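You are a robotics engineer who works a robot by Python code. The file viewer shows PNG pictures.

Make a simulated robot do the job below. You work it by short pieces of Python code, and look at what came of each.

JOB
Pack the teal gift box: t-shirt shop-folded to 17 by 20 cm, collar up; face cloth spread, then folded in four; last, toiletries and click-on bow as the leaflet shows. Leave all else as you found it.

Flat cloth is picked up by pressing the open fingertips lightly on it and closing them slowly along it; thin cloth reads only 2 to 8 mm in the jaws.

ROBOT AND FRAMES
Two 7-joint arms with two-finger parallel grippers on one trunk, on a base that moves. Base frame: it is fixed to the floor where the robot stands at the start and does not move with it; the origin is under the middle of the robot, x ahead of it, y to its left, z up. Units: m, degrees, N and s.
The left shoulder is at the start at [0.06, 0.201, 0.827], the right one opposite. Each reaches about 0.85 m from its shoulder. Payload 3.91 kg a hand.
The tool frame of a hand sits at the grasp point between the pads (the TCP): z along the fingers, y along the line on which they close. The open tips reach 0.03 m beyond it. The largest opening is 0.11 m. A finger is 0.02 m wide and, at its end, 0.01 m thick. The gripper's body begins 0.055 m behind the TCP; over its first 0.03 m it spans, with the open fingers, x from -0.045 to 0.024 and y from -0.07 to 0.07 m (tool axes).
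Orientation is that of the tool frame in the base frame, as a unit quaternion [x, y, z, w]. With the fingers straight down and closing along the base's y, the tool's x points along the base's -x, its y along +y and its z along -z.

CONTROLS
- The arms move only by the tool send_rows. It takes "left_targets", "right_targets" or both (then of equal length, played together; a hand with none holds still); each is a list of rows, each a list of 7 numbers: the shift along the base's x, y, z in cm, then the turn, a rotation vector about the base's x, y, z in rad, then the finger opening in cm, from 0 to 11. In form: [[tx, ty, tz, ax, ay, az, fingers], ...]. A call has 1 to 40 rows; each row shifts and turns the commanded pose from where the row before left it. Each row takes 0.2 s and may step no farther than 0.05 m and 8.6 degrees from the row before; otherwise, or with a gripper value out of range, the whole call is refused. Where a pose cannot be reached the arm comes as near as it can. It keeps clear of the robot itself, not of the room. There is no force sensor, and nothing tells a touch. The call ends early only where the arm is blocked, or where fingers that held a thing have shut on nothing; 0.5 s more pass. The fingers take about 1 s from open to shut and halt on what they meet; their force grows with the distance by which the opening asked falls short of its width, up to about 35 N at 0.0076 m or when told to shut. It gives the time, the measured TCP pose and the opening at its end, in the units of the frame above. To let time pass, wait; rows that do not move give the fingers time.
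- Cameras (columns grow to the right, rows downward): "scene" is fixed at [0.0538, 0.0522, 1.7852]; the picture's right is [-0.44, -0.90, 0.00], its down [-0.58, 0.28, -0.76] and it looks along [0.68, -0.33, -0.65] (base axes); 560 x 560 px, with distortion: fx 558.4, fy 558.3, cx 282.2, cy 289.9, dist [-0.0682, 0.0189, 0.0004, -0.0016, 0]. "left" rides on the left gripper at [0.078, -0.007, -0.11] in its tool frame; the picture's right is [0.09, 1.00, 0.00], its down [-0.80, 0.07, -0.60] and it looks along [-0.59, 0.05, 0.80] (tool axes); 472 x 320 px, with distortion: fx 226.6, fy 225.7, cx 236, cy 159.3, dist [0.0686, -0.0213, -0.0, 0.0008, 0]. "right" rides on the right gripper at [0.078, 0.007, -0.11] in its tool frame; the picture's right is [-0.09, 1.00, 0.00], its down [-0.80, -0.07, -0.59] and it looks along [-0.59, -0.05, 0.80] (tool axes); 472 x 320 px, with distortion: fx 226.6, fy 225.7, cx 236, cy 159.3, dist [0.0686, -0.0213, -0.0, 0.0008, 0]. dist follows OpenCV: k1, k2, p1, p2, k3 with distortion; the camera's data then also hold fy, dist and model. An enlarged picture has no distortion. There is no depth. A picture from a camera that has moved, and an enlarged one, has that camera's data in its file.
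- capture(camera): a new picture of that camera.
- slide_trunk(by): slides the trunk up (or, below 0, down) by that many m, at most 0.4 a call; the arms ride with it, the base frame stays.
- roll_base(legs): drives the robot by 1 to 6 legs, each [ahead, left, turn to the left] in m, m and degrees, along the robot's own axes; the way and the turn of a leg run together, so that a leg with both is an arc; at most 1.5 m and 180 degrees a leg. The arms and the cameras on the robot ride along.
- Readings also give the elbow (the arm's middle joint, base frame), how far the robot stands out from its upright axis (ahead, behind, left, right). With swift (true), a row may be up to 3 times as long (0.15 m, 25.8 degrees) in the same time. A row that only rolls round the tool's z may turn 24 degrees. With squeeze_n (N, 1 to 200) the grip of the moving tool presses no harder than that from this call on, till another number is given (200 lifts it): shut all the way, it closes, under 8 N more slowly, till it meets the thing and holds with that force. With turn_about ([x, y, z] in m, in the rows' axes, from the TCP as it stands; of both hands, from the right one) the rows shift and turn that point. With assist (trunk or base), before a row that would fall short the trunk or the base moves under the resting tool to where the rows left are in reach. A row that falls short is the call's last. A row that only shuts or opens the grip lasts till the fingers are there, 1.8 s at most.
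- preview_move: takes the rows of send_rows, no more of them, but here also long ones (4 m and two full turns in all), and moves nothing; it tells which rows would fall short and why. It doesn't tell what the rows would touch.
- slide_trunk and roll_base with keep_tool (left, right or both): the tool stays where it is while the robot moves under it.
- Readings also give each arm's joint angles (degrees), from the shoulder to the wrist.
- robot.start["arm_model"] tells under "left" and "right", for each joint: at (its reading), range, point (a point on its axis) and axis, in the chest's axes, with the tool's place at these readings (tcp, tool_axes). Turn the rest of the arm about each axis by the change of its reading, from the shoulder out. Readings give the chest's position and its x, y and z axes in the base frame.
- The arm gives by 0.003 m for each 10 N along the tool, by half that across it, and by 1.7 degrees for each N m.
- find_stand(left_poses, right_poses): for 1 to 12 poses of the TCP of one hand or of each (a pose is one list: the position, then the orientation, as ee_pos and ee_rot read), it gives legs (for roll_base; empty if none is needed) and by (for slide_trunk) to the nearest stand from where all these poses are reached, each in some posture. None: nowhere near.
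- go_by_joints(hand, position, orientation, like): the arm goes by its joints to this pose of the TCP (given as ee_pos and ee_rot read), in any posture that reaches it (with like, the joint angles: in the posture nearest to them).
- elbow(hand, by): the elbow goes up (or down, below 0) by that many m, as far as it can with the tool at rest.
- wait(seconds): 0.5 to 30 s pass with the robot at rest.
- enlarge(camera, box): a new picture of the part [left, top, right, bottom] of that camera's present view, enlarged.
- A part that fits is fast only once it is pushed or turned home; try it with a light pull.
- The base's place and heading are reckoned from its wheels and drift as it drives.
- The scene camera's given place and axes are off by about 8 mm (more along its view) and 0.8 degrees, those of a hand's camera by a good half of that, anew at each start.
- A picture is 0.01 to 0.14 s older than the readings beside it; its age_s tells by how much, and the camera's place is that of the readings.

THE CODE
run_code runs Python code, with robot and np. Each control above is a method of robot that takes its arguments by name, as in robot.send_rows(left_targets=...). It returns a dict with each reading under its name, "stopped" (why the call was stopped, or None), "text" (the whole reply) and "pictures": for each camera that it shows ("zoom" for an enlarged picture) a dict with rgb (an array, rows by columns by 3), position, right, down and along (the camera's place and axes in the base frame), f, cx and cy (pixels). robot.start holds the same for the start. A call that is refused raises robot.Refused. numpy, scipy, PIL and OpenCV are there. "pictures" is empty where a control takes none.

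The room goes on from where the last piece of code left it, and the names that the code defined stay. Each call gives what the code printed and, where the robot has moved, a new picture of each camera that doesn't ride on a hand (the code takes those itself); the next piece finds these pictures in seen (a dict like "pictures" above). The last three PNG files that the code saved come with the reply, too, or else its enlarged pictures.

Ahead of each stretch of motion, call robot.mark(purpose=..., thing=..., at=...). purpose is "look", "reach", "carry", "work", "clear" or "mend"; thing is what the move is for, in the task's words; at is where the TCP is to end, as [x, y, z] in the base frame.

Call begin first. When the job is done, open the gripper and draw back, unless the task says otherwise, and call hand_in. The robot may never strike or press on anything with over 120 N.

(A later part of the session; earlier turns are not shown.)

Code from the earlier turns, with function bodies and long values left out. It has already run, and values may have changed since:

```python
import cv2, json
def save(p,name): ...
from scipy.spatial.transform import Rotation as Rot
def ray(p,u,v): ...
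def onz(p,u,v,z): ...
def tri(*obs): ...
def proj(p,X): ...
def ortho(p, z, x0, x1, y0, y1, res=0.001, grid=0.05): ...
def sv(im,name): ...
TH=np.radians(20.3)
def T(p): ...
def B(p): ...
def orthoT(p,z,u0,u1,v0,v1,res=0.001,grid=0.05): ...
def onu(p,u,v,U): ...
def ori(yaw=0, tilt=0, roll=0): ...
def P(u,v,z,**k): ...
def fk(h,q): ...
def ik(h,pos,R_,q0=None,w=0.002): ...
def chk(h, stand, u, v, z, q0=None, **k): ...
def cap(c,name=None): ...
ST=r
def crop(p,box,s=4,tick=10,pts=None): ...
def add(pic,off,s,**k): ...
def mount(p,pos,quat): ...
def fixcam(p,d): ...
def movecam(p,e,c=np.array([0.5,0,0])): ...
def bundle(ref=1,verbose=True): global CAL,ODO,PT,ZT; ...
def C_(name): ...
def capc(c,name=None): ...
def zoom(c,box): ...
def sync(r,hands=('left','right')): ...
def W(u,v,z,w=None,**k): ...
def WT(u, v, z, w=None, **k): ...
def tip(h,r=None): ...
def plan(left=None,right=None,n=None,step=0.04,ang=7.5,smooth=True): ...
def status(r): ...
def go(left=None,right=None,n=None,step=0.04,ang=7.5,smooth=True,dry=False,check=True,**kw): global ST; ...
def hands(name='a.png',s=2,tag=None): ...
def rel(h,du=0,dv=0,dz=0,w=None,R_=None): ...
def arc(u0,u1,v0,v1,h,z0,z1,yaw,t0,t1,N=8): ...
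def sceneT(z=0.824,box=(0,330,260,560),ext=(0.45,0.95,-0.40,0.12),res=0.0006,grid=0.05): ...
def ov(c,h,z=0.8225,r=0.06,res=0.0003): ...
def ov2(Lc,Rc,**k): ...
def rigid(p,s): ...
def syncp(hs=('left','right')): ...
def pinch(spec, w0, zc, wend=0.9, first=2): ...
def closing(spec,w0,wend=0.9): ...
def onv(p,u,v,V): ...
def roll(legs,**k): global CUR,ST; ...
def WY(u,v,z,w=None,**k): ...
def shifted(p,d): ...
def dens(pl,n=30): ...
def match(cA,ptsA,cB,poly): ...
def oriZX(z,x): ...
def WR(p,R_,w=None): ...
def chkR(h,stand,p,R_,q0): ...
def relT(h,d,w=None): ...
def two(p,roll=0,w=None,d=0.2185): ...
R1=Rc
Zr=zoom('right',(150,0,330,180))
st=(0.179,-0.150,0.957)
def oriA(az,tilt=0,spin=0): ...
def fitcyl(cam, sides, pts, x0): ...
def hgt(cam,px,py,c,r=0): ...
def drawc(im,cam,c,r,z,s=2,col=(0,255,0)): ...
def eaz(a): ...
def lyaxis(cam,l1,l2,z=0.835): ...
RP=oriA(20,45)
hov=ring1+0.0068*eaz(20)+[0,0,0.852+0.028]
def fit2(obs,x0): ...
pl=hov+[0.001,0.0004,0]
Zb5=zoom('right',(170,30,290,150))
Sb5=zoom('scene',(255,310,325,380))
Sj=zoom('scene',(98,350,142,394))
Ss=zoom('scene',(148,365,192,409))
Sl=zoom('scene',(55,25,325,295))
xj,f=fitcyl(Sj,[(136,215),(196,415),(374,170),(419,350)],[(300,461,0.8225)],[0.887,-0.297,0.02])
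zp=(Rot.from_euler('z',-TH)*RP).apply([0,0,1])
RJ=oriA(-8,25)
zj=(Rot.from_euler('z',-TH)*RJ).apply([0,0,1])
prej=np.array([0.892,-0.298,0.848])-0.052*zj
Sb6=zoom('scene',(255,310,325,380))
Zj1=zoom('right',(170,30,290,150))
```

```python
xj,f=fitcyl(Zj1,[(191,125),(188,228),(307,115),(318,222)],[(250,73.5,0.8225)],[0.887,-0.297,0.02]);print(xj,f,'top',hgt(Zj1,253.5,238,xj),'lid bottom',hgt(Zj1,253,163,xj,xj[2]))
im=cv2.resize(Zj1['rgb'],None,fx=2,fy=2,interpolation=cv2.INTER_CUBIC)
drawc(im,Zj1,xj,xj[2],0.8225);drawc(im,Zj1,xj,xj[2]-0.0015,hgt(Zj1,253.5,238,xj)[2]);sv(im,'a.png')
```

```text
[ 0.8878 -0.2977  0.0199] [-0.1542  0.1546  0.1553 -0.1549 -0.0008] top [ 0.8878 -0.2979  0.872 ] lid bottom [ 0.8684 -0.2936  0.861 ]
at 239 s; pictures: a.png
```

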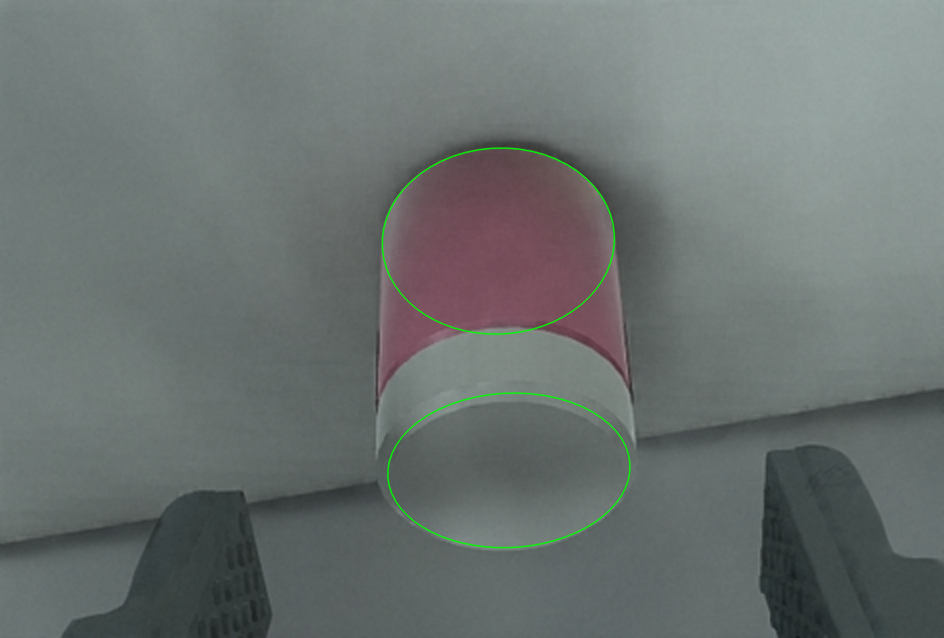

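```python
gj=np.array([xj[0],xj[1],0.8465])+0.004*eaz(-8)
robot.mark(purpose='reach',thing='pink jar (toiletries)',at=list(WR(gj,RJ)[0]))
go(None,[WR(gj-0.025*zj,RJ,6),WR(gj,RJ,5.5),WR(gj,RJ,5.5),WR(gj,RJ,0)],n=[2,2,1,1],smooth=False)
Zj2=zoom('right',(170,50,290,170))
im=cv2.resize(Zj2['rgb'],None,fx=2,fy=2,interpolation=cv2.INTER_CUBIC)
drawc(im,Zj2,xj,xj[2],0.8225);drawc(im,Zj2,xj,xj[2]-0.002,0.872);sv(im,'a.png')
AZ2=35;RP2=oriA(AZ2,25);ring2=np.array([0.669,-0.652,0])
hov2=ring2+0.004*eaz(AZ2)+[0,0,0.853+0.0265]
wj=[WR(gj+[-0.006,0.001,0.022],RJ,0),WR((0.80,-0.29,0.915),oriA(-4,27),0),WR((0.685,-0.40,0.93),oriA(10,25),0),WR((0.665,-0.62,0.93),oriA(31,25),0),WR(hov2+[0,0,0.025],RP2,0),WR(hov2,RP2,0)]
go(None,wj,n=[2,4,5,6,2,3],dry=True)
q=np.array(ST['right_joint angles'])
for w in wj: q=chkR('right',st,T(w[0]+w[1].apply([0,0,0.03])),w[1],q)
```

```text
t=241.5 stopped=None
 left tip [0.4702 0.1718 0.9799] w 0.0701 err(mm) [ 0.3  0.3 -0.2] ang 0.1 q [-72 -29 -51 112 -40  96   0]
 right tip [ 0.8918 -0.2993  0.8468] w 0.0391 err(mm) [ 0.2 -1.   0.3] ang 0.3 q [-21  56 -24  59  -8  46  19]
22 rows; every row is in reach
right [ 0.8858 -0.2973  0.8685] err 0.0cm 0deg [-22  55 -24  58  -9  48  19] elbow [ 0.49 -0.32  1.18] wrist [ 0.79 -0.28  1.08]
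right [ 0.8   -0.29   0.915] err 0.0cm 0deg [-32  38 -27  82 -14  41  21] elbow [ 0.41 -0.34  1.25] wrist [ 0.69 -0.28  1.12]
right [ 0.685 -0.4    0.93 ] err 0.0cm 0deg [-23  13 -26 104 -12  40  -9] elbow [ 0.31 -0.44  1.28] wrist [ 0.59 -0.42  1.14]
right [ 0.665 -0.62   0.93 ] err 0.0cm 0deg [ 20  19 -21  78  17  63 -78] elbow [ 0.34 -0.5   1.24] wrist [ 0.58 -0.67  1.14]
right [ 0.6723 -0.6497  0.9045] err 0.0cm 0deg [ 26  26 -20  72  20  66 -86] elbow [ 0.37 -0.51  1.22] wrist [ 0.59 -0.71  1.12]
right [ 0.6723 -0.6497  0.8795] err 0.0cm 0deg [ 27  27 -19  74  21  63 -88] elbow [ 0.38 -0.52  1.22] wrist [ 0.59 -0.71  1.09]
at 242 s; pictures: scene, a.png
```

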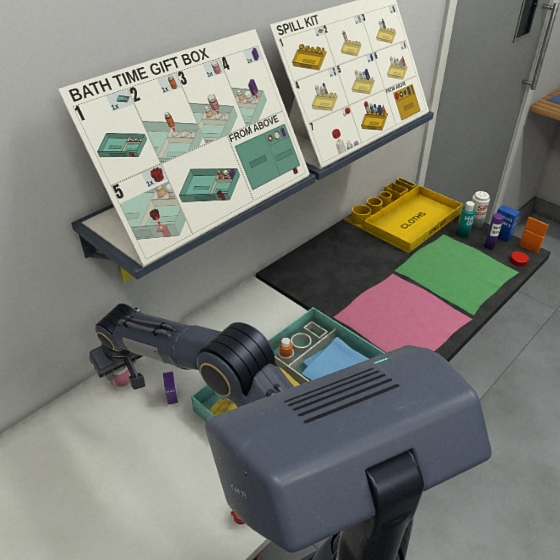

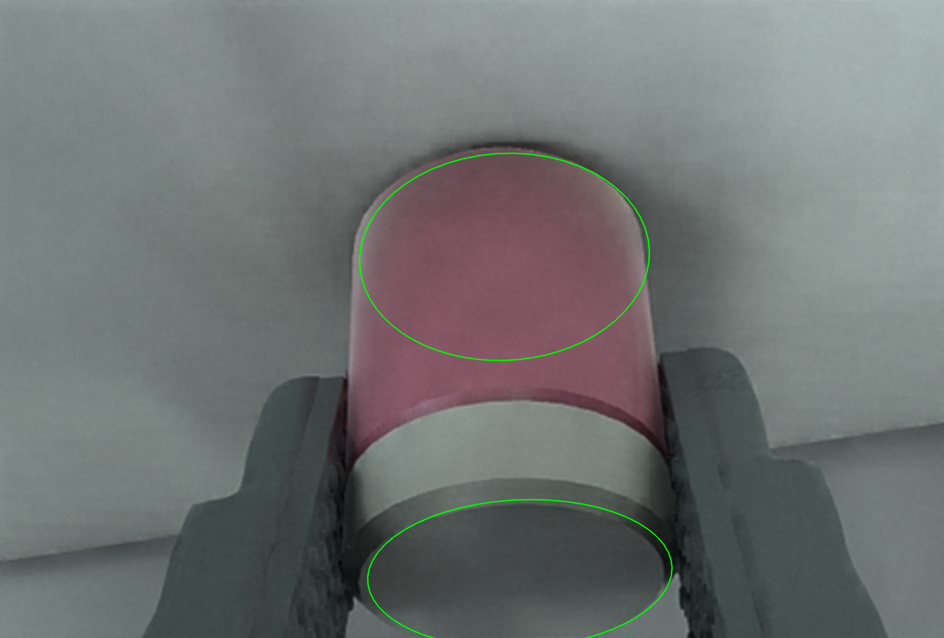

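```python
wj[3]=WR((0.668,-0.628,0.93),oriA(32,25),0)
robot.mark(purpose='carry',thing='pink jar (toiletries)',at=list(WR(hov2,RP2)[0]))
go(None,wj,n=[2,4,5,7,2,3])
Zj4=zoom('right',(170,30,290,150)); Sj4=zoom('scene',(265,300,335,370))
im=cv2.resize(Zj4['rgb'],None,fx=2,fy=2,interpolation=cv2.INTER_CUBIC)
drawc(im,Zj4,ring2,0.024,0.844)
sv(im,'a.png');sv(cv2.resize(Sj4['rgb'],None,fx=1.6,fy=1.6,interpolation=cv2.INTER_CUBIC),'s.png')
```

```text
t=247.2 stopped=None
 left tip [0.4701 0.1708 0.9803] w 0.0701 err(mm) [ 0.3 -0.7  0.2] ang 0.1 q [-72 -29 -51 111 -40  96   0]
 right tip [ 0.6729 -0.6504  0.8794] w 0.0391 err(mm) [ 0.5 -0.7 -0.1] ang 0.3 q [ 24  27 -24  74  24  64 -90]
at 247 s; pictures: scene, a.png, s.png
```

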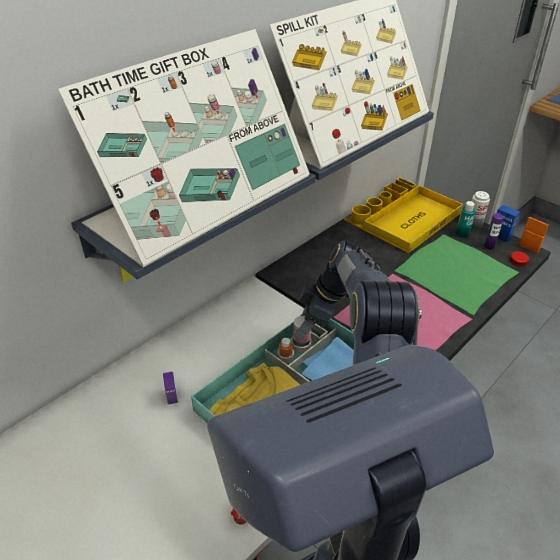

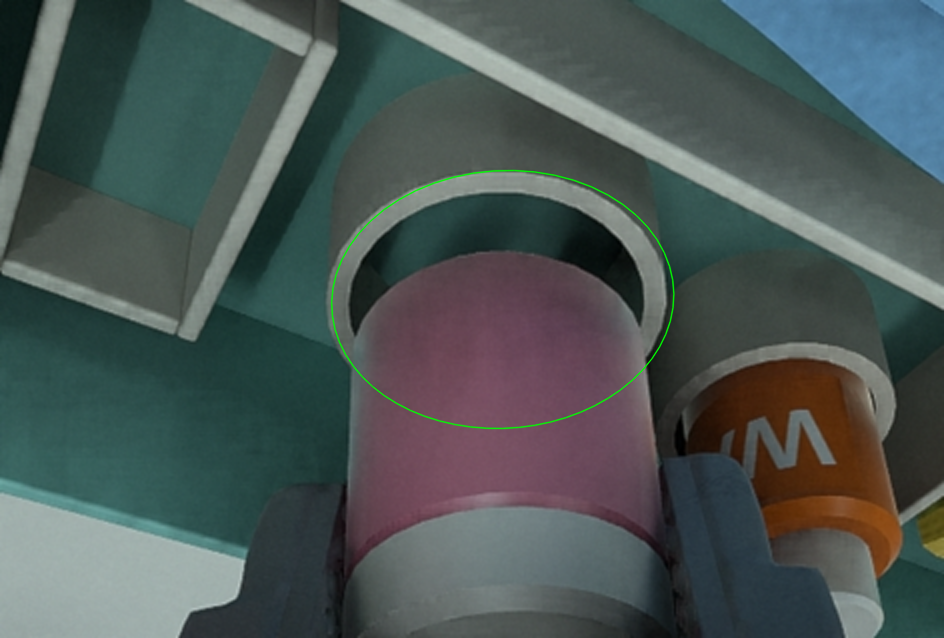

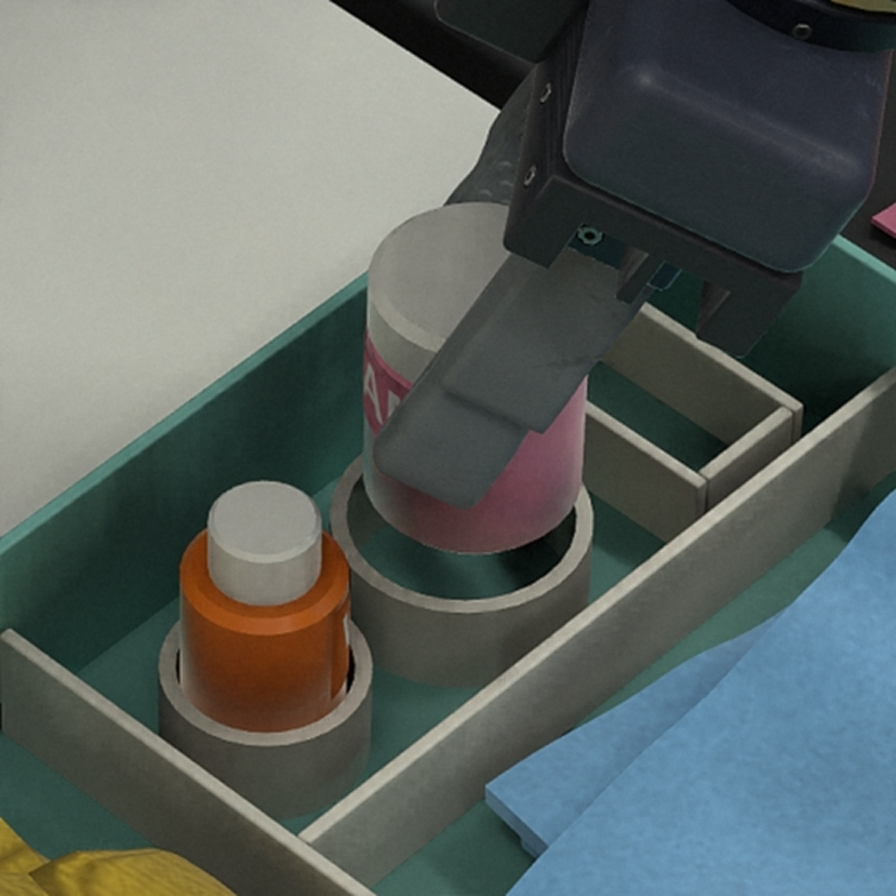

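```python
xr2,f=fit2([(Zj4,2,[(326.5,305),(666.5,292),(333,205),(654,180)]),(Sj4,1.6,[(330.5,515),(593.5,520),(590,580)])],[0.669,-0.652,0.024]);print('ring',xr2,f)
xb2,f=fit2([(Zj4,2,[(351,370),(347,480),(646,350),(659,455)]),(Sj4,1.6,[(367,290),(363,470),(586,385),(583,470)])],[0.669,-0.652,0.02]);print('jar',xb2,f)
print('ring top',hgt(Zj4,250,86,xr2,xr2[2]),' jar base',hgt(Zj4,250,125.5,xb2,xb2[2]))
print('shift',xr2[:2]-xb2[:2])
```

```text
ring [ 0.6703 -0.6519  0.024 ] [ 0.16 -0.22 -0.15  0.24 -0.01  0.01 -0.03]
jar [ 0.6691 -0.653   0.02  ] [ 0.02  0.11  0.08  0.06 -0.03 -0.09 -0.21  0.05]
ring top [ 0.6494 -0.6639  0.8431]  jar base [ 0.6517 -0.663   0.8543]
shift [0.0012 0.0011]
at 247 s; pictures: none, as the robot has not moved
```

```python
pl2=hov2+[0.0012,0.0009,0];pl2[2]=0.8507
robot.mark(purpose='carry',thing='pink jar (toiletries)',at=list(WR(pl2,RP2)[0]))
go(None,[WR(pl2+[0,0,0.022],RP2,0),WR(pl2+[0,0,0.012],RP2,0),WR(pl2,RP2,0)],n=[2,2,3],smooth=False)
Zj5=zoom('right',(170,30,290,150)); Sj5=zoom('scene',(265,300,335,370))
sv(np.hstack([cv2.resize(Zj5['rgb'],(829,560),interpolation=cv2.INTER_CUBIC),Sj5['rgb']]),'a.png')
for nm,p in [('nl',(306,50)),('nl_out',(338,48)),('fl_out',(195,341)),('fr_out',(0,272)),('fl_in',(180,322))]:
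    print(nm,T(onz(Zj4,p[0]/2,p[1]/2,0.8435)))
cs=[T(onz(Ss,*p,0.871)) for p in [(191,102),(318,81),(345,268),(217,296)]];print(np.array(cs), T(onz(Ss,256,500,0.82)),T(onz(Ss,382,479,0.82)))
```

```text
t=248.9 stopped=None
 left tip [0.4702 0.1707 0.9803] w 0.0701 err(mm) [ 0.3 -0.9  0.2] ang 0.1 q [-72 -29 -51 112 -40  96   0]
 right tip [ 0.6735 -0.6489  0.851 ] w 0.0391 err(mm) [-0.1 -0.1  0.3] ang 0.3 q [ 25  29 -23  76  25  60 -92]
nl [ 0.6459 -0.6914  0.8435]
nl_out [ 0.6439 -0.6884  0.8435]
fl_out [ 0.6951 -0.6879  0.8435]
fr_out [ 0.6952 -0.7145  0.8435]
fl_in [ 0.6925 -0.6909  0.8435]
[[ 0.794  -0.3514  0.871 ]
 [ 0.7825 -0.3693  0.871 ]
 [ 0.7468 -0.3477  0.871 ]
 [ 0.7571 -0.3294  0.871 ]] [ 0.7554 -0.3278  0.82  ] [ 0.7437 -0.3454  0.82  ]
at 249 s; pictures: scene, a.png
```

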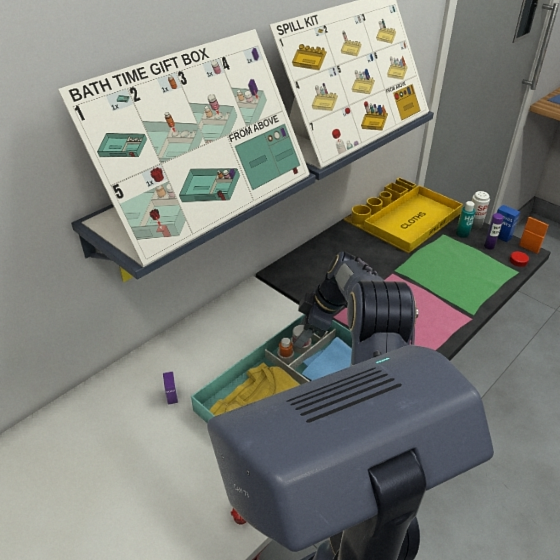

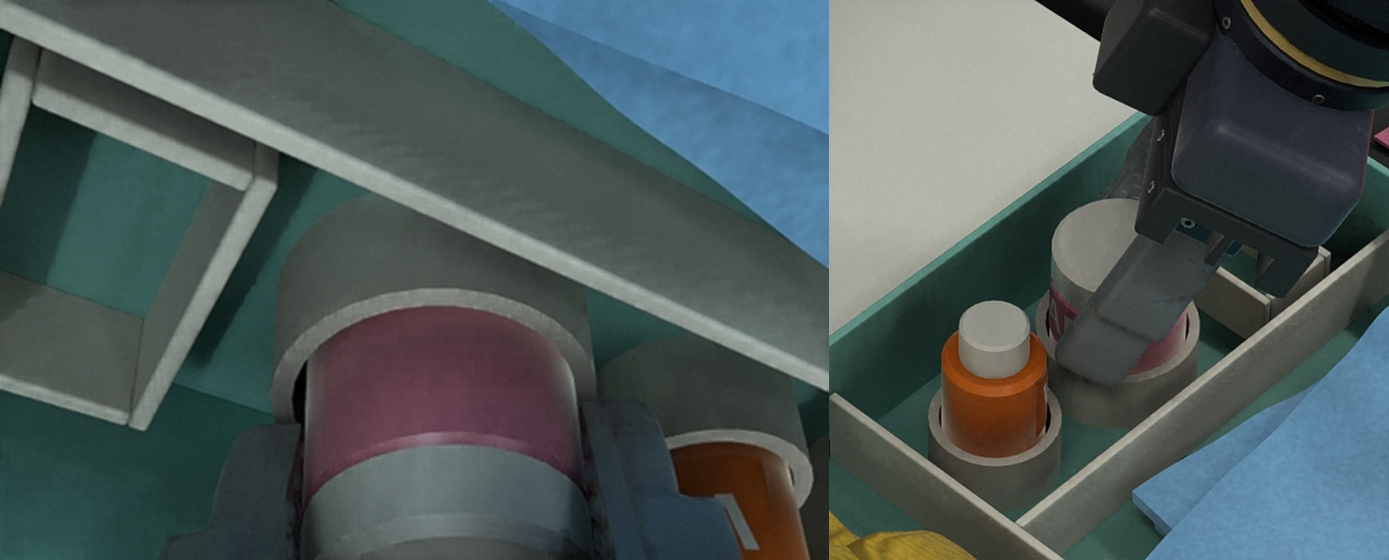

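```python
zp2=(Rot.from_euler('z',-TH)*RP2).apply([0,0,1])
RS=oriA(-31,20);zs=(Rot.from_euler('z',-TH)*RS).apply([0,0,1])
pres=np.array([0.777,-0.3525,0.8525])-0.047*zs;print(pres)
robot.mark(purpose='clear',thing='pink jar (toiletries)',at=list(WR(pl2-0.055*zp2,RP2)[0]))
go(None,[WR(pl2,RP2,4.5),WR(pl2-0.055*zp2,RP2,4.5)],n=[1,3],smooth=False)
Sj6=zoom('scene',(265,300,335,370))
robot.mark(purpose='reach',thing='purple soap (toiletries)',at=list(WR(pres,RS)[0]))
go(None,[WR((0.665,-0.58,0.92),oriA(18,23),4.6),WR((0.715,-0.385,0.912),oriA(-22,21),5),WR(pres,RS,5)],n=[3,6,3])
Zs1=zoom('right',(170,30,290,150))
sv(cv2.resize(Zs1['rgb'],None,fx=2,fy=2,interpolation=cv2.INTER_CUBIC),'a.png');sv(Sj6['rgb'],'s.png')
```

```text
[ 0.7632 -0.3442  0.8967]
t=250.6 stopped=None
 left tip [0.4702 0.1708 0.9802] w 0.0701 err(mm) [ 0.4 -0.8  0.1] ang 0.2 q [-72 -29 -51 111 -40  96   0]
 right tip [ 0.6543 -0.6629  0.9007] w 0.0449 err(mm) [-0.1 -0.7  0.2] ang 0.3 q [ 26  24 -24  74  23  67 -90]
t=254.0 stopped=None
 left tip [0.4701 0.1718 0.98  ] w 0.0701 err(mm) [ 0.3  0.2 -0.1] ang 0.1 q [-72 -29 -51 112 -40  96   0]
 right tip [ 0.7638 -0.3445  0.8963] w 0.0510 err(mm) [ 0.7 -0.3 -0.4] ang 0.2 q [-37  39 -39  84 -11  50  42]
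at 254 s; pictures: scene, a.png, s.png
```

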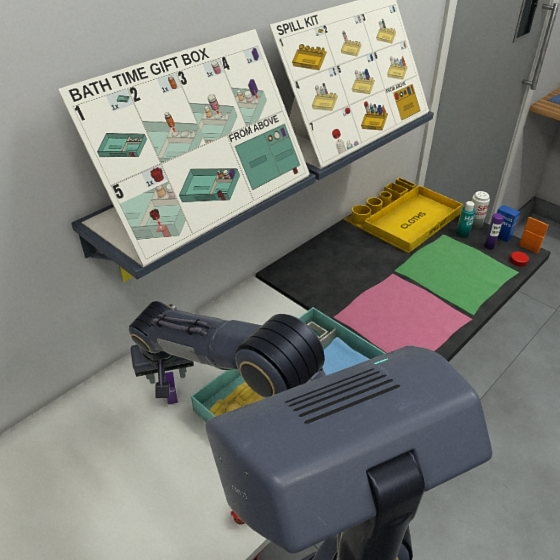

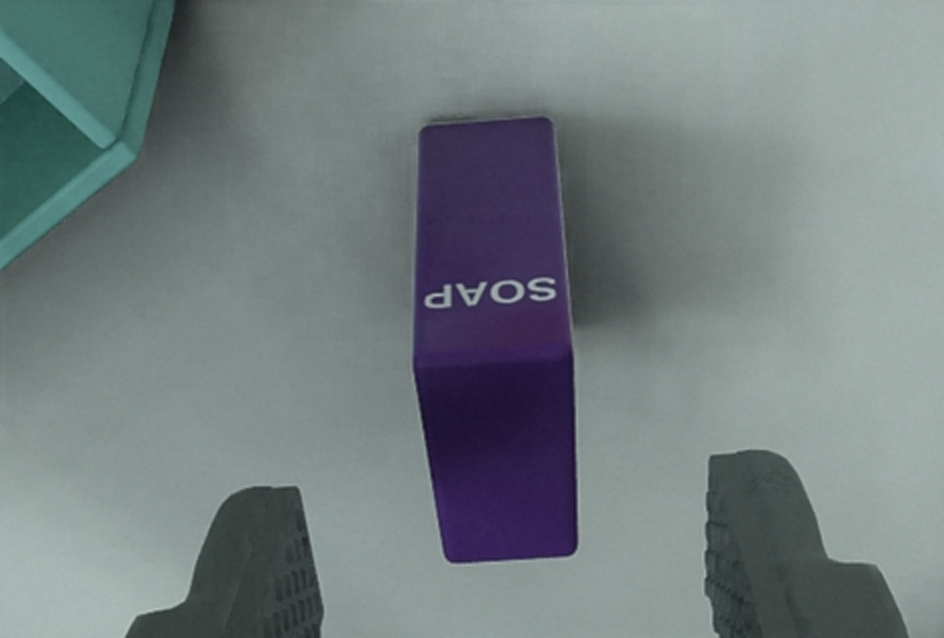

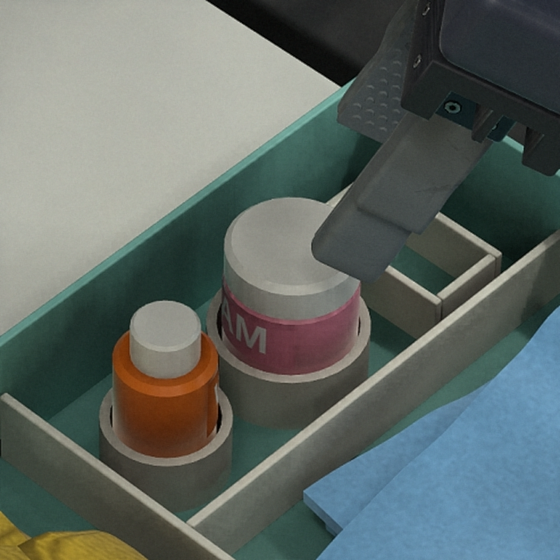

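```python
b1=T(onz(Zs1,419/2,126/2,0.8205));b2=T(onz(Zs1,552/2,116/2,0.8205));print('base near',b1,b2,np.linalg.norm(b1-b2))
bm=(b1+b2)/2
zt=hgt(Zs1,493/2,358/2,bm)[2];print('top z',zt)
tp=np.array([T(onz(Zs1,p[0]/2,p[1]/2,zt)) for p in [(413,365),(574,352),(578,556),(445,564)]]);print(tp)
cs=tp.mean(0);d=(tp[2]+tp[3]-tp[0]-tp[1])/2;azs=np.degrees(np.arctan2(d[1],d[0]));print(cs,np.linalg.norm(d),azs)
```

```text
base near [ 0.7489 -0.3474  0.8205] [ 0.7599 -0.3296  0.8205] 0.020924626639440898
top z 0.8751
[[ 0.7488 -0.3479  0.8751]
 [ 0.7598 -0.3296  0.8751]
 [ 0.7955 -0.3516  0.8751]
 [ 0.7841 -0.3697  0.8751]]
[ 0.7721 -0.3497  0.8751] 0.04171162907391659 -31.670494282529344
at 254 s; pictures: none, as the robot has not moved
```

```python
RS=oriA(azs,20);zs=(Rot.from_euler('z',-TH)*RS).apply([0,0,1])
gs=np.array([cs[0],cs[1],0.8535])+0.004*eaz(azs)
robot.mark(purpose='reach',thing='purple soap (toiletries)',at=list(WR(gs,RS)[0]))
go(None,[WR(gs-0.025*zs,RS,4.4),WR(gs,RS,3.8),WR(gs,RS,3.8),WR(gs,RS,0)],n=[2,2,1,1],smooth=False)
Zs2=zoom('right',(170,50,290,170))
sv(cv2.resize(Zs2['rgb'],None,fx=2,fy=2,interpolation=cv2.INTER_CUBIC),'a.png')
RP3=oriA(0,20);slot=np.array([0.6697,-0.7027,0])
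hov3=slot+0.004*eaz(0)+[0,0,0.854+0.0335]
ws=[WR(gs+[-0.006,0.002,0.025],RS,0),WR((0.738,-0.35,0.918),oriA(-28,23),0),WR((0.675,-0.48,0.935),oriA(-16,22),0),WR((0.671,-0.675,0.935),oriA(-2,20),0),WR(hov3+[0,0,0.024],RP3,0),WR(hov3,RP3,0)]
go(None,ws,n=[2,3,4,6,2,3],dry=True)
q=np.array(ST['right_joint angles'])
for w in ws: q=chkR('right',st,T(w[0]+w[1].apply([0,0,0.03])),w[1],q)
```

```text
t=255.9 stopped=None
 left tip [0.4701 0.1718 0.98  ] w 0.0701 err(mm) [ 0.3  0.2 -0.1] ang 0.1 q [-72 -29 -51 112 -40  96   0]
 right tip [ 0.7758 -0.3532  0.8532] w 0.0211 err(mm) [ 0.6 -1.3 -0.3] ang 0.5 q [-33  44 -38  84  -9  45  42]
20 rows; every row is in reach
right [ 0.7695 -0.3498  0.8785] err 0.0cm 0deg [-35  42 -38  83 -10  48  42] elbow [ 0.42 -0.32  1.24] wrist [ 0.7  -0.31  1.1 ]
right [ 0.738 -0.35   0.918] err 0.0cm 0deg [-42  33 -41  91 -15  47  42] elbow [ 0.37 -0.33  1.27] wrist [ 0.66 -0.31  1.13]
right [ 0.675 -0.48   0.935] err 0.0cm 0deg [-31  14 -43 100 -16  44  13] elbow [ 0.31 -0.42  1.28] wrist [ 0.59 -0.46  1.15]
right [ 0.671 -0.675  0.935] err 0.0cm 0deg [ 11  22 -32  75  10  58 -44] elbow [ 0.36 -0.48  1.24] wrist [ 0.59 -0.67  1.16]
right [ 0.6737 -0.7027  0.9115] err 0.0cm 0deg [ 18  26 -30  71  15  59 -51] elbow [ 0.38 -0.5   1.23] wrist [ 0.59 -0.7   1.13]
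right [ 0.6737 -0.7027  0.8875] err 0.0cm 0deg [ 19  27 -30  73  16  55 -52] elbow [ 0.38 -0.5   1.22] wrist [ 0.59 -0.7   1.11]
at 256 s; pictures: scene, a.png
```

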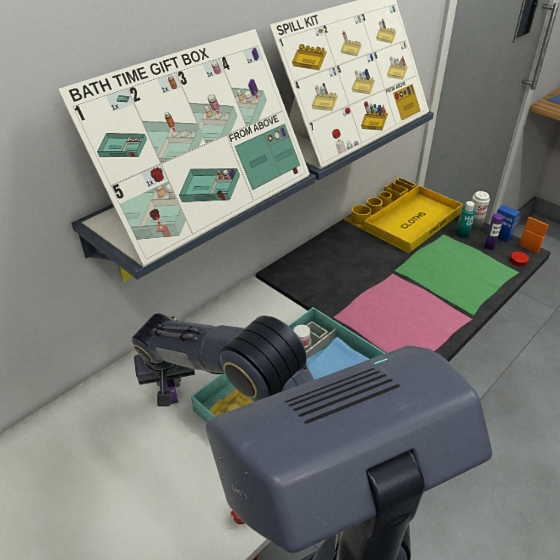

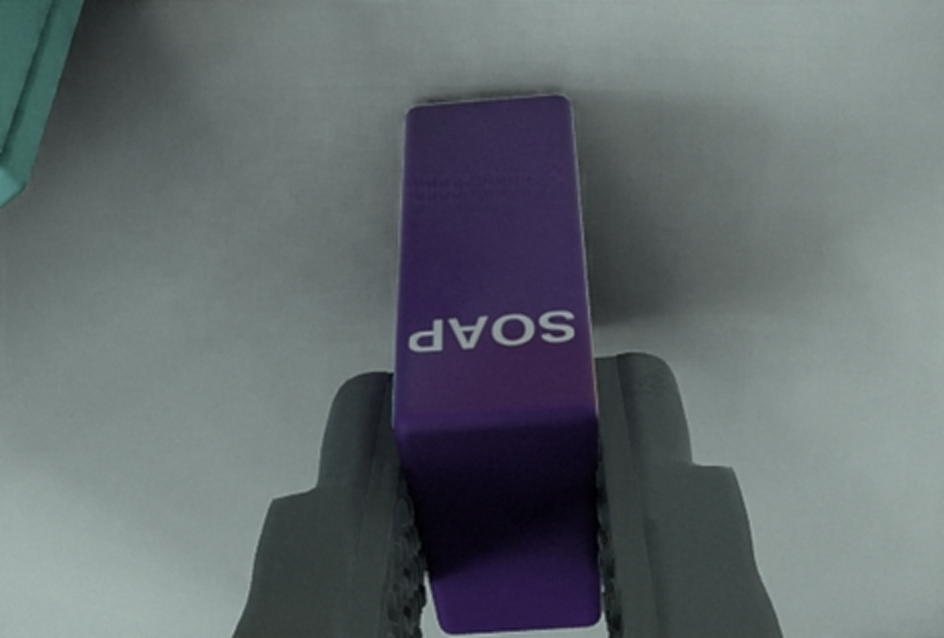

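```python
robot.mark(purpose='carry',thing='purple soap (toiletries)',at=list(WR(hov3,RP3)[0]))
go(None,ws,n=[2,3,4,6,2,3])
Zs4=zoom('right',(170,30,290,150)); Ss4=zoom('scene',(280,290,350,360))
im=cv2.resize(Zs4['rgb'],None,fx=2,fy=2,interpolation=cv2.INTER_CUBIC)
sv(im,'a.png');sv(cv2.resize(Ss4['rgb'],None,fx=1.6,fy=1.6,interpolation=cv2.INTER_CUBIC),'s.png')
sv(np.hstack([orthoT(Zs4,z,0.63,0.71,-0.74,-0.665,res=0.00015,grid=0.01) for z in (0.8435,0.8545)]),'b.png')
```

```text
t=260.4 stopped=None
 left tip [0.4701 0.1708 0.9803] w 0.0701 err(mm) [ 0.3 -0.7  0.2] ang 0.1 q [-72 -29 -51 112 -40  96   0]
 right tip [ 0.6734 -0.7044  0.8871] w 0.0211 err(mm) [-0.2 -1.6 -0.4] ang 0.4 q [ 17  27 -33  73  18  55 -54]
at 260 s; pictures: scene, a.png, s.png, b.png
```

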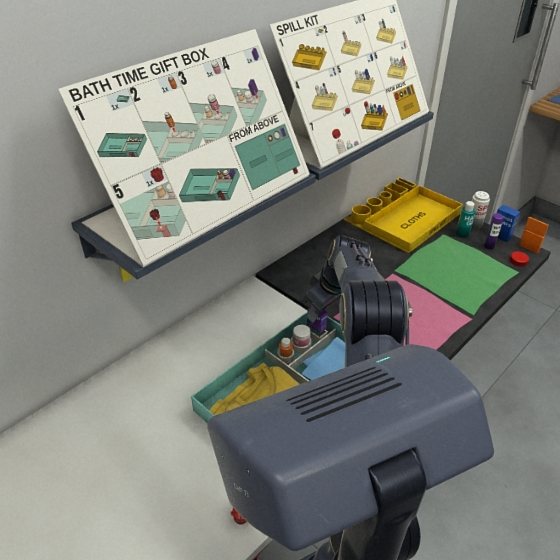

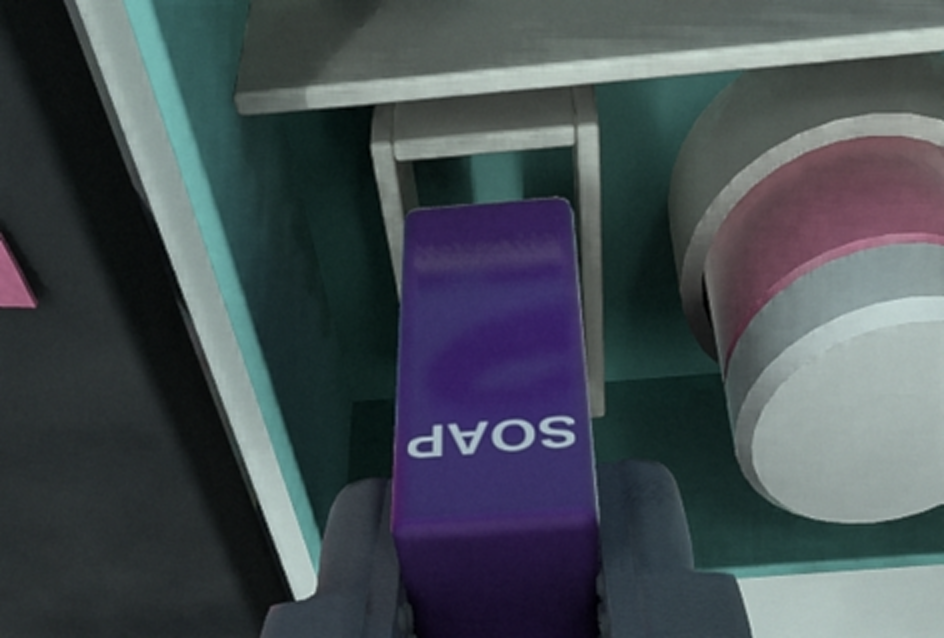

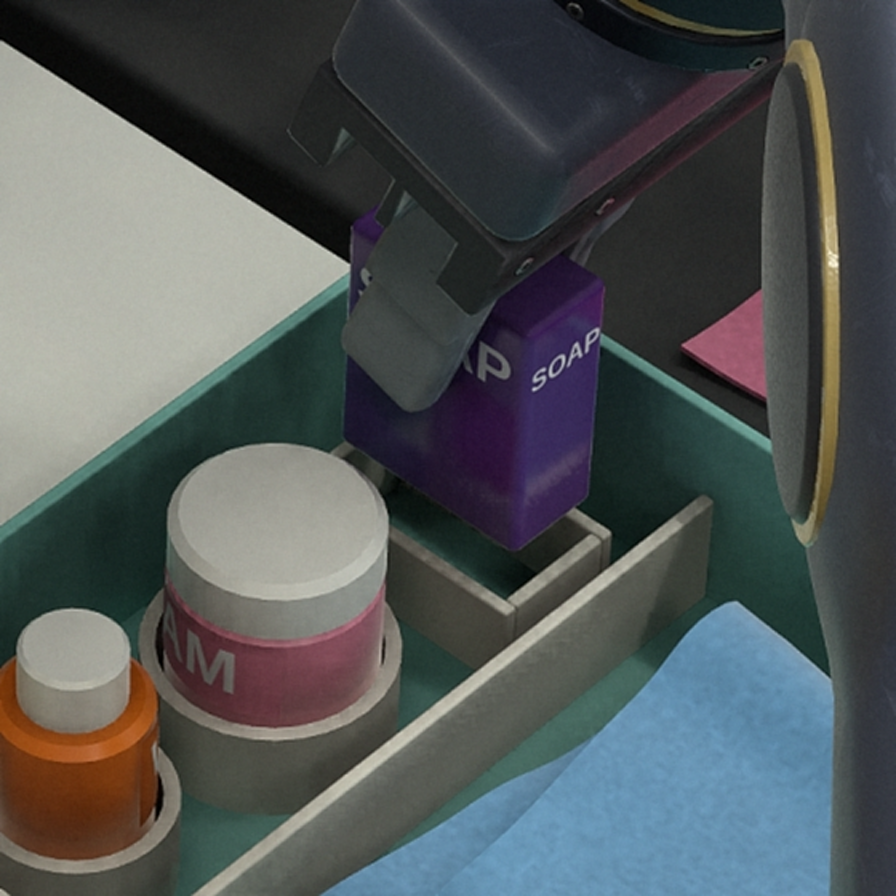

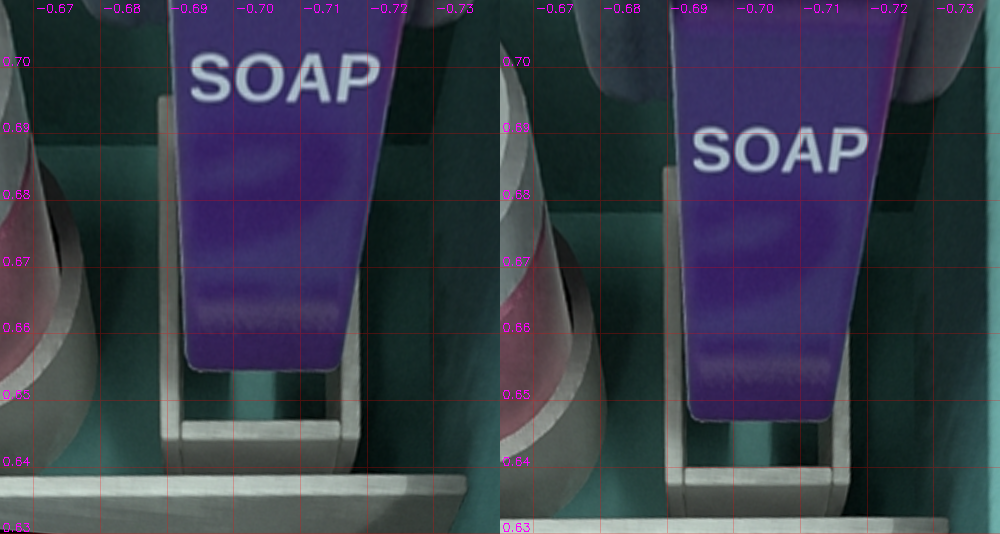

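```python
pl3=np.array([0.6748,-0.7038,0.8574])
robot.mark(purpose='carry',thing='purple soap (toiletries)',at=list(WR(pl3,RP3)[0]))
go(None,[WR(pl3+[0,0,0.023],RP3,0),WR(pl3+[0,0,0.013],RP3,0),WR(pl3,RP3,0)],n=[2,3,3],smooth=False)
Zs5=zoom('right',(170,30,290,150)); Ss5=zoom('scene',(280,290,350,360))
sv(np.hstack([cv2.resize(Zs5['rgb'],(829,560),interpolation=cv2.INTER_CUBIC),Ss5['rgb']]),'a.png')
Zl=zoom('left',(0,60,120,200)); sv(cv2.resize(Zl['rgb'],None,fx=2,fy=2,interpolation=cv2.INTER_CUBIC),'b.png')
Sbw=zoom('scene',(215,490,265,540)); Slb=zoom('scene',(130,165,210,265)); sv(np.hstack([Sbw['rgb'],Slb['rgb']]),'s.png')
```

```text
t=262.8 stopped=None
 left tip [0.4701 0.1708 0.9803] w 0.0701 err(mm) [ 0.3 -0.7  0.2] ang 0.1 q [-72 -29 -51 112 -40  96   0]
 right tip [ 0.6752 -0.7048  0.8573] w 0.0211 err(mm) [ 0.5 -0.9 -0.1] ang 0.4 q [ 19  30 -32  75  19  52 -55]
at 263 s; pictures: scene, a.png, b.png, s.png
```

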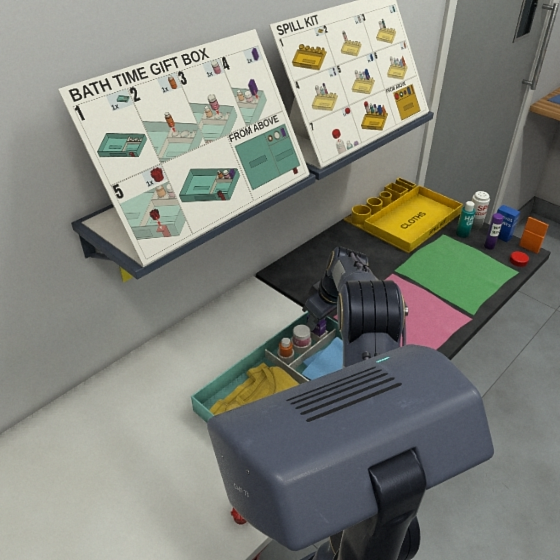

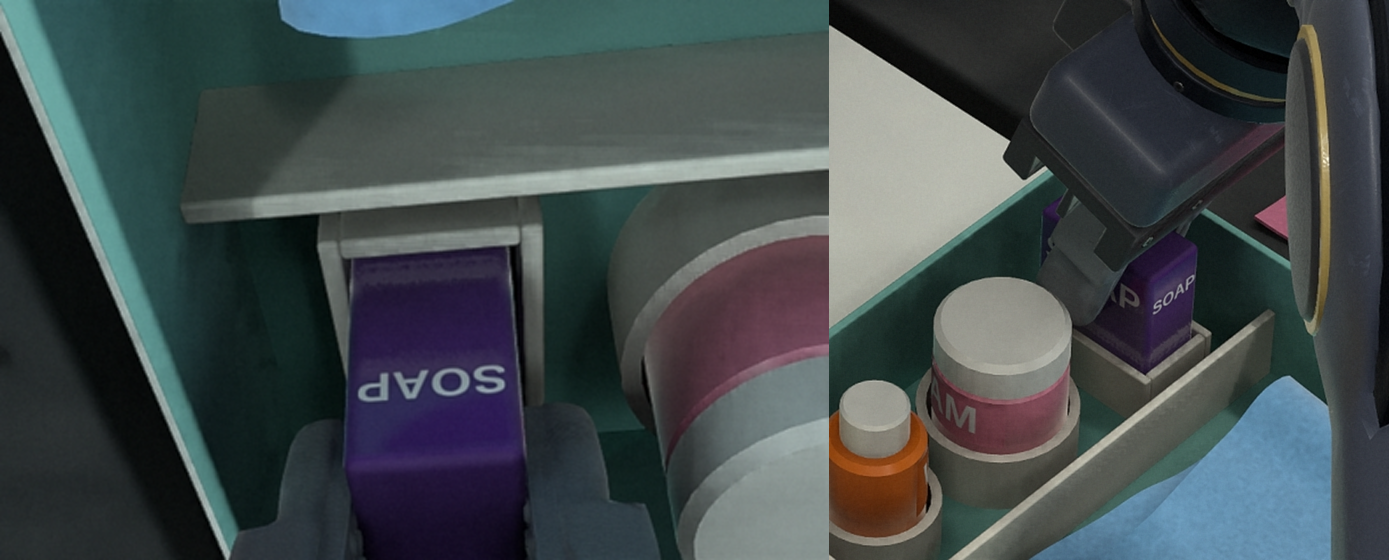

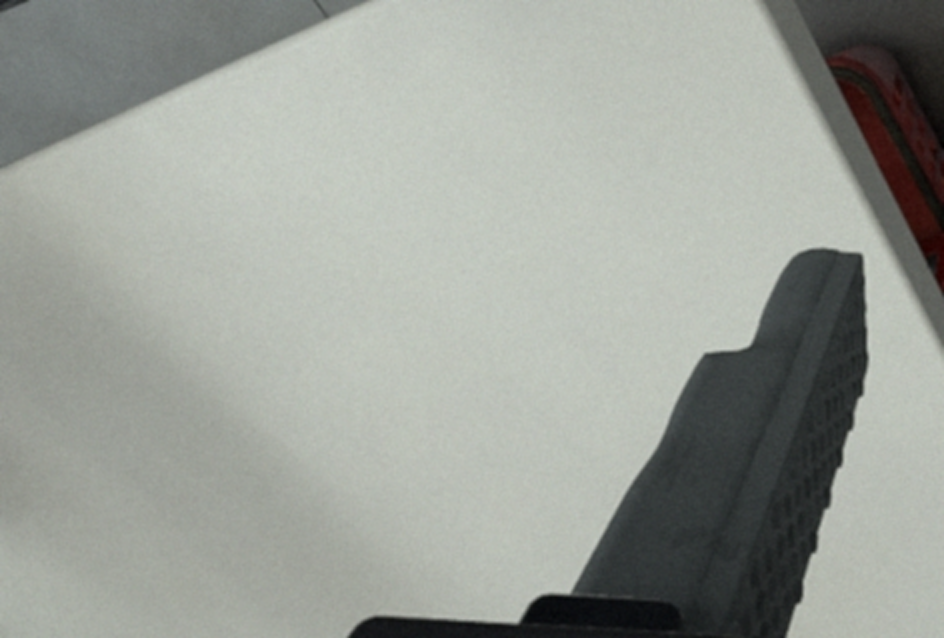

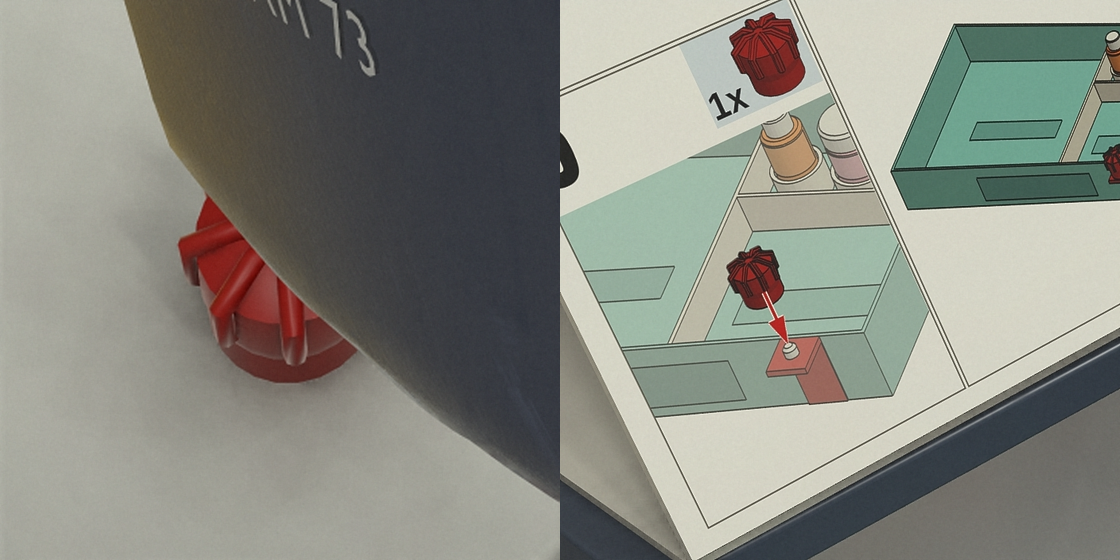

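```python
Xp,e=tri((R1,758/2.2,(719-506)/2.2),(Zr,443,33));print('peg top',T(Xp),e)
for z in (0.869,0.872):
    print(z,[T(onz(R1,p[0]/2.2,(p[1]-506)/2.2,z)) for p in [(688,654),(829,640),(797,765),(676,775)]])
sv(np.hstack([orthoT(c,0.869,0.42,0.48,-0.715,-0.65,res=0.00012,grid=0.01) for c in (R1,Zr)]),'a.png')
q=np.array(ST['right_joint angles'])
for yw in (0,30,60,90):
    q1=chkR('right',st,(0.459,-0.266,0.825),oriA(yw,0),q)
    q1=chkR('right',st,(0.448,-0.681,0.873),oriA(yw,0),q)
```

```text
peg top [ 0.4468 -0.6871  0.8696] [0.0003, 0.0003]
0.869 [array([ 0.465 , -0.7031,  0.869 ]), array([ 0.4356, -0.703 ,  0.869 ]), array([ 0.4348, -0.6737,  0.869 ]), array([ 0.4643, -0.6737,  0.869 ])]
0.872 [array([ 0.4659, -0.704 ,  0.872 ]), array([ 0.4373, -0.7038,  0.872 ]), array([ 0.4365, -0.6753,  0.872 ]), array([ 0.4652, -0.6753,  0.872 ])]
right (0.459, -0.266, 0.825) err 0.0cm 0deg [-46  14 -21 133 -19  44  40] elbow [ 0.3  -0.41  1.29] wrist [ 0.46 -0.27  1.06]
right (0.448, -0.681, 0.873) err 0.0cm 0deg [ 16   7 -38 100  -9  59 -50] elbow [ 0.28 -0.48  1.27] wrist [ 0.45 -0.68  1.11]
right (0.459, -0.266, 0.825) err 0.0cm 0deg [-40  14 -14 133 -21  44  13] elbow [ 0.3  -0.41  1.28] wrist [ 0.46 -0.27  1.06]
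right (0.448, -0.681, 0.873) err 0.0cm 0deg [ 19   7 -35 100  -9  59 -80] elbow [ 0.27 -0.48  1.27] wrist [ 0.45 -0.68  1.11]
right (0.459, -0.266, 0.825) err 0.0cm 0deg [-35  14  -8 133 -23  45 -15] elbow [ 0.3  -0.42  1.28] wrist [ 0.46 -0.27  1.06]
right (0.448, -0.681, 0.873) err 0.0cm 0deg [  21    6  -33  100  -10   59 -109] elbow [ 0.27 -0.48  1.27] wrist [ 0.45 -0.68  1.11]
right (0.459, -0.266, 0.825) err 0.0cm 0deg [-30  14  -3 133 -24  45 -44] elbow [ 0.31 -0.43  1.28] wrist [ 0.46 -0.27  1.06]
right (0.448, -0.681, 0.873) err 0.0cm 0deg [  23    6  -30  100  -10   59 -139] elbow [ 0.27 -0.48  1.27] wrist [ 0.45 -0.68  1.11]
at 263 s; pictures: a.png
```

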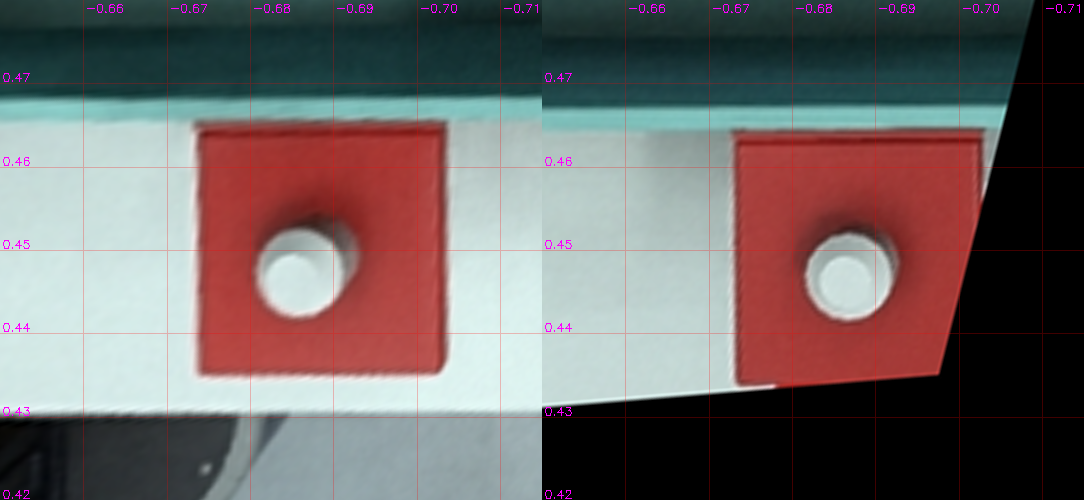

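```python
zp3=(Rot.from_euler('z',-TH)*RP3).apply([0,0,1])
robot.mark(purpose='clear',thing='purple soap (toiletries)',at=list(WR(pl3-0.05*zp3,RP3)[0]))
go(None,[WR(pl3,RP3,2.7),WR(pl3-0.05*zp3,RP3,2.7)],n=[1,3],smooth=False)
Ss6=zoom('scene',(270,295,350,375))
RW=oriA(55,0);prew=np.array([0.461,-0.268,0.88])
robot.mark(purpose='reach',thing='click-on bow',at=list(WR(prew,RW)[0]))
go(None,[WR((0.60,-0.60,0.925),oriA(18,13),4),WR((0.48,-0.33,0.912),oriA(48,2),6),WR(prew,RW,6)],n=[4,8,3])
Zw1=zoom('right',(190,40,270,120))
sv(cv2.resize(Zw1['rgb'],None,fx=2,fy=2,interpolation=cv2.INTER_CUBIC),'a.png');sv(Ss6['rgb'],'s.png')
sv(np.hstack([orthoT(Zw1,z,0.425,0.495,-0.305,-0.235,res=0.00014,grid=0.01) for z in (0.82,0.842)]),'b.png')
```

```text
t=264.5 stopped=None
 left tip [0.4702 0.1709 0.9801] w 0.0701 err(mm) [ 0.4 -0.7  0. ] ang 0.2 q [-72 -29 -51 112 -40  96   0]
 right tip [ 0.6583 -0.7047  0.905 ] w 0.0272 err(mm) [ 0.7 -0.7  0.6] ang 0.4 q [ 17  24 -34  74  16  57 -53]
t=268.1 stopped=None
 left tip [0.4699 0.1715 0.9801] w 0.0701 err(mm) [0. 0. 0.] ang 0.1 q [-72 -29 -51 112 -40  96   0]
 right tip [ 0.4603 -0.2685  0.8806] w 0.0601 err(mm) [-0.8 -0.3  0.6] ang 0.5 q [-29   5   2 129 -21  59 -11]
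at 268 s; pictures: scene, a.png, s.png, b.png
```

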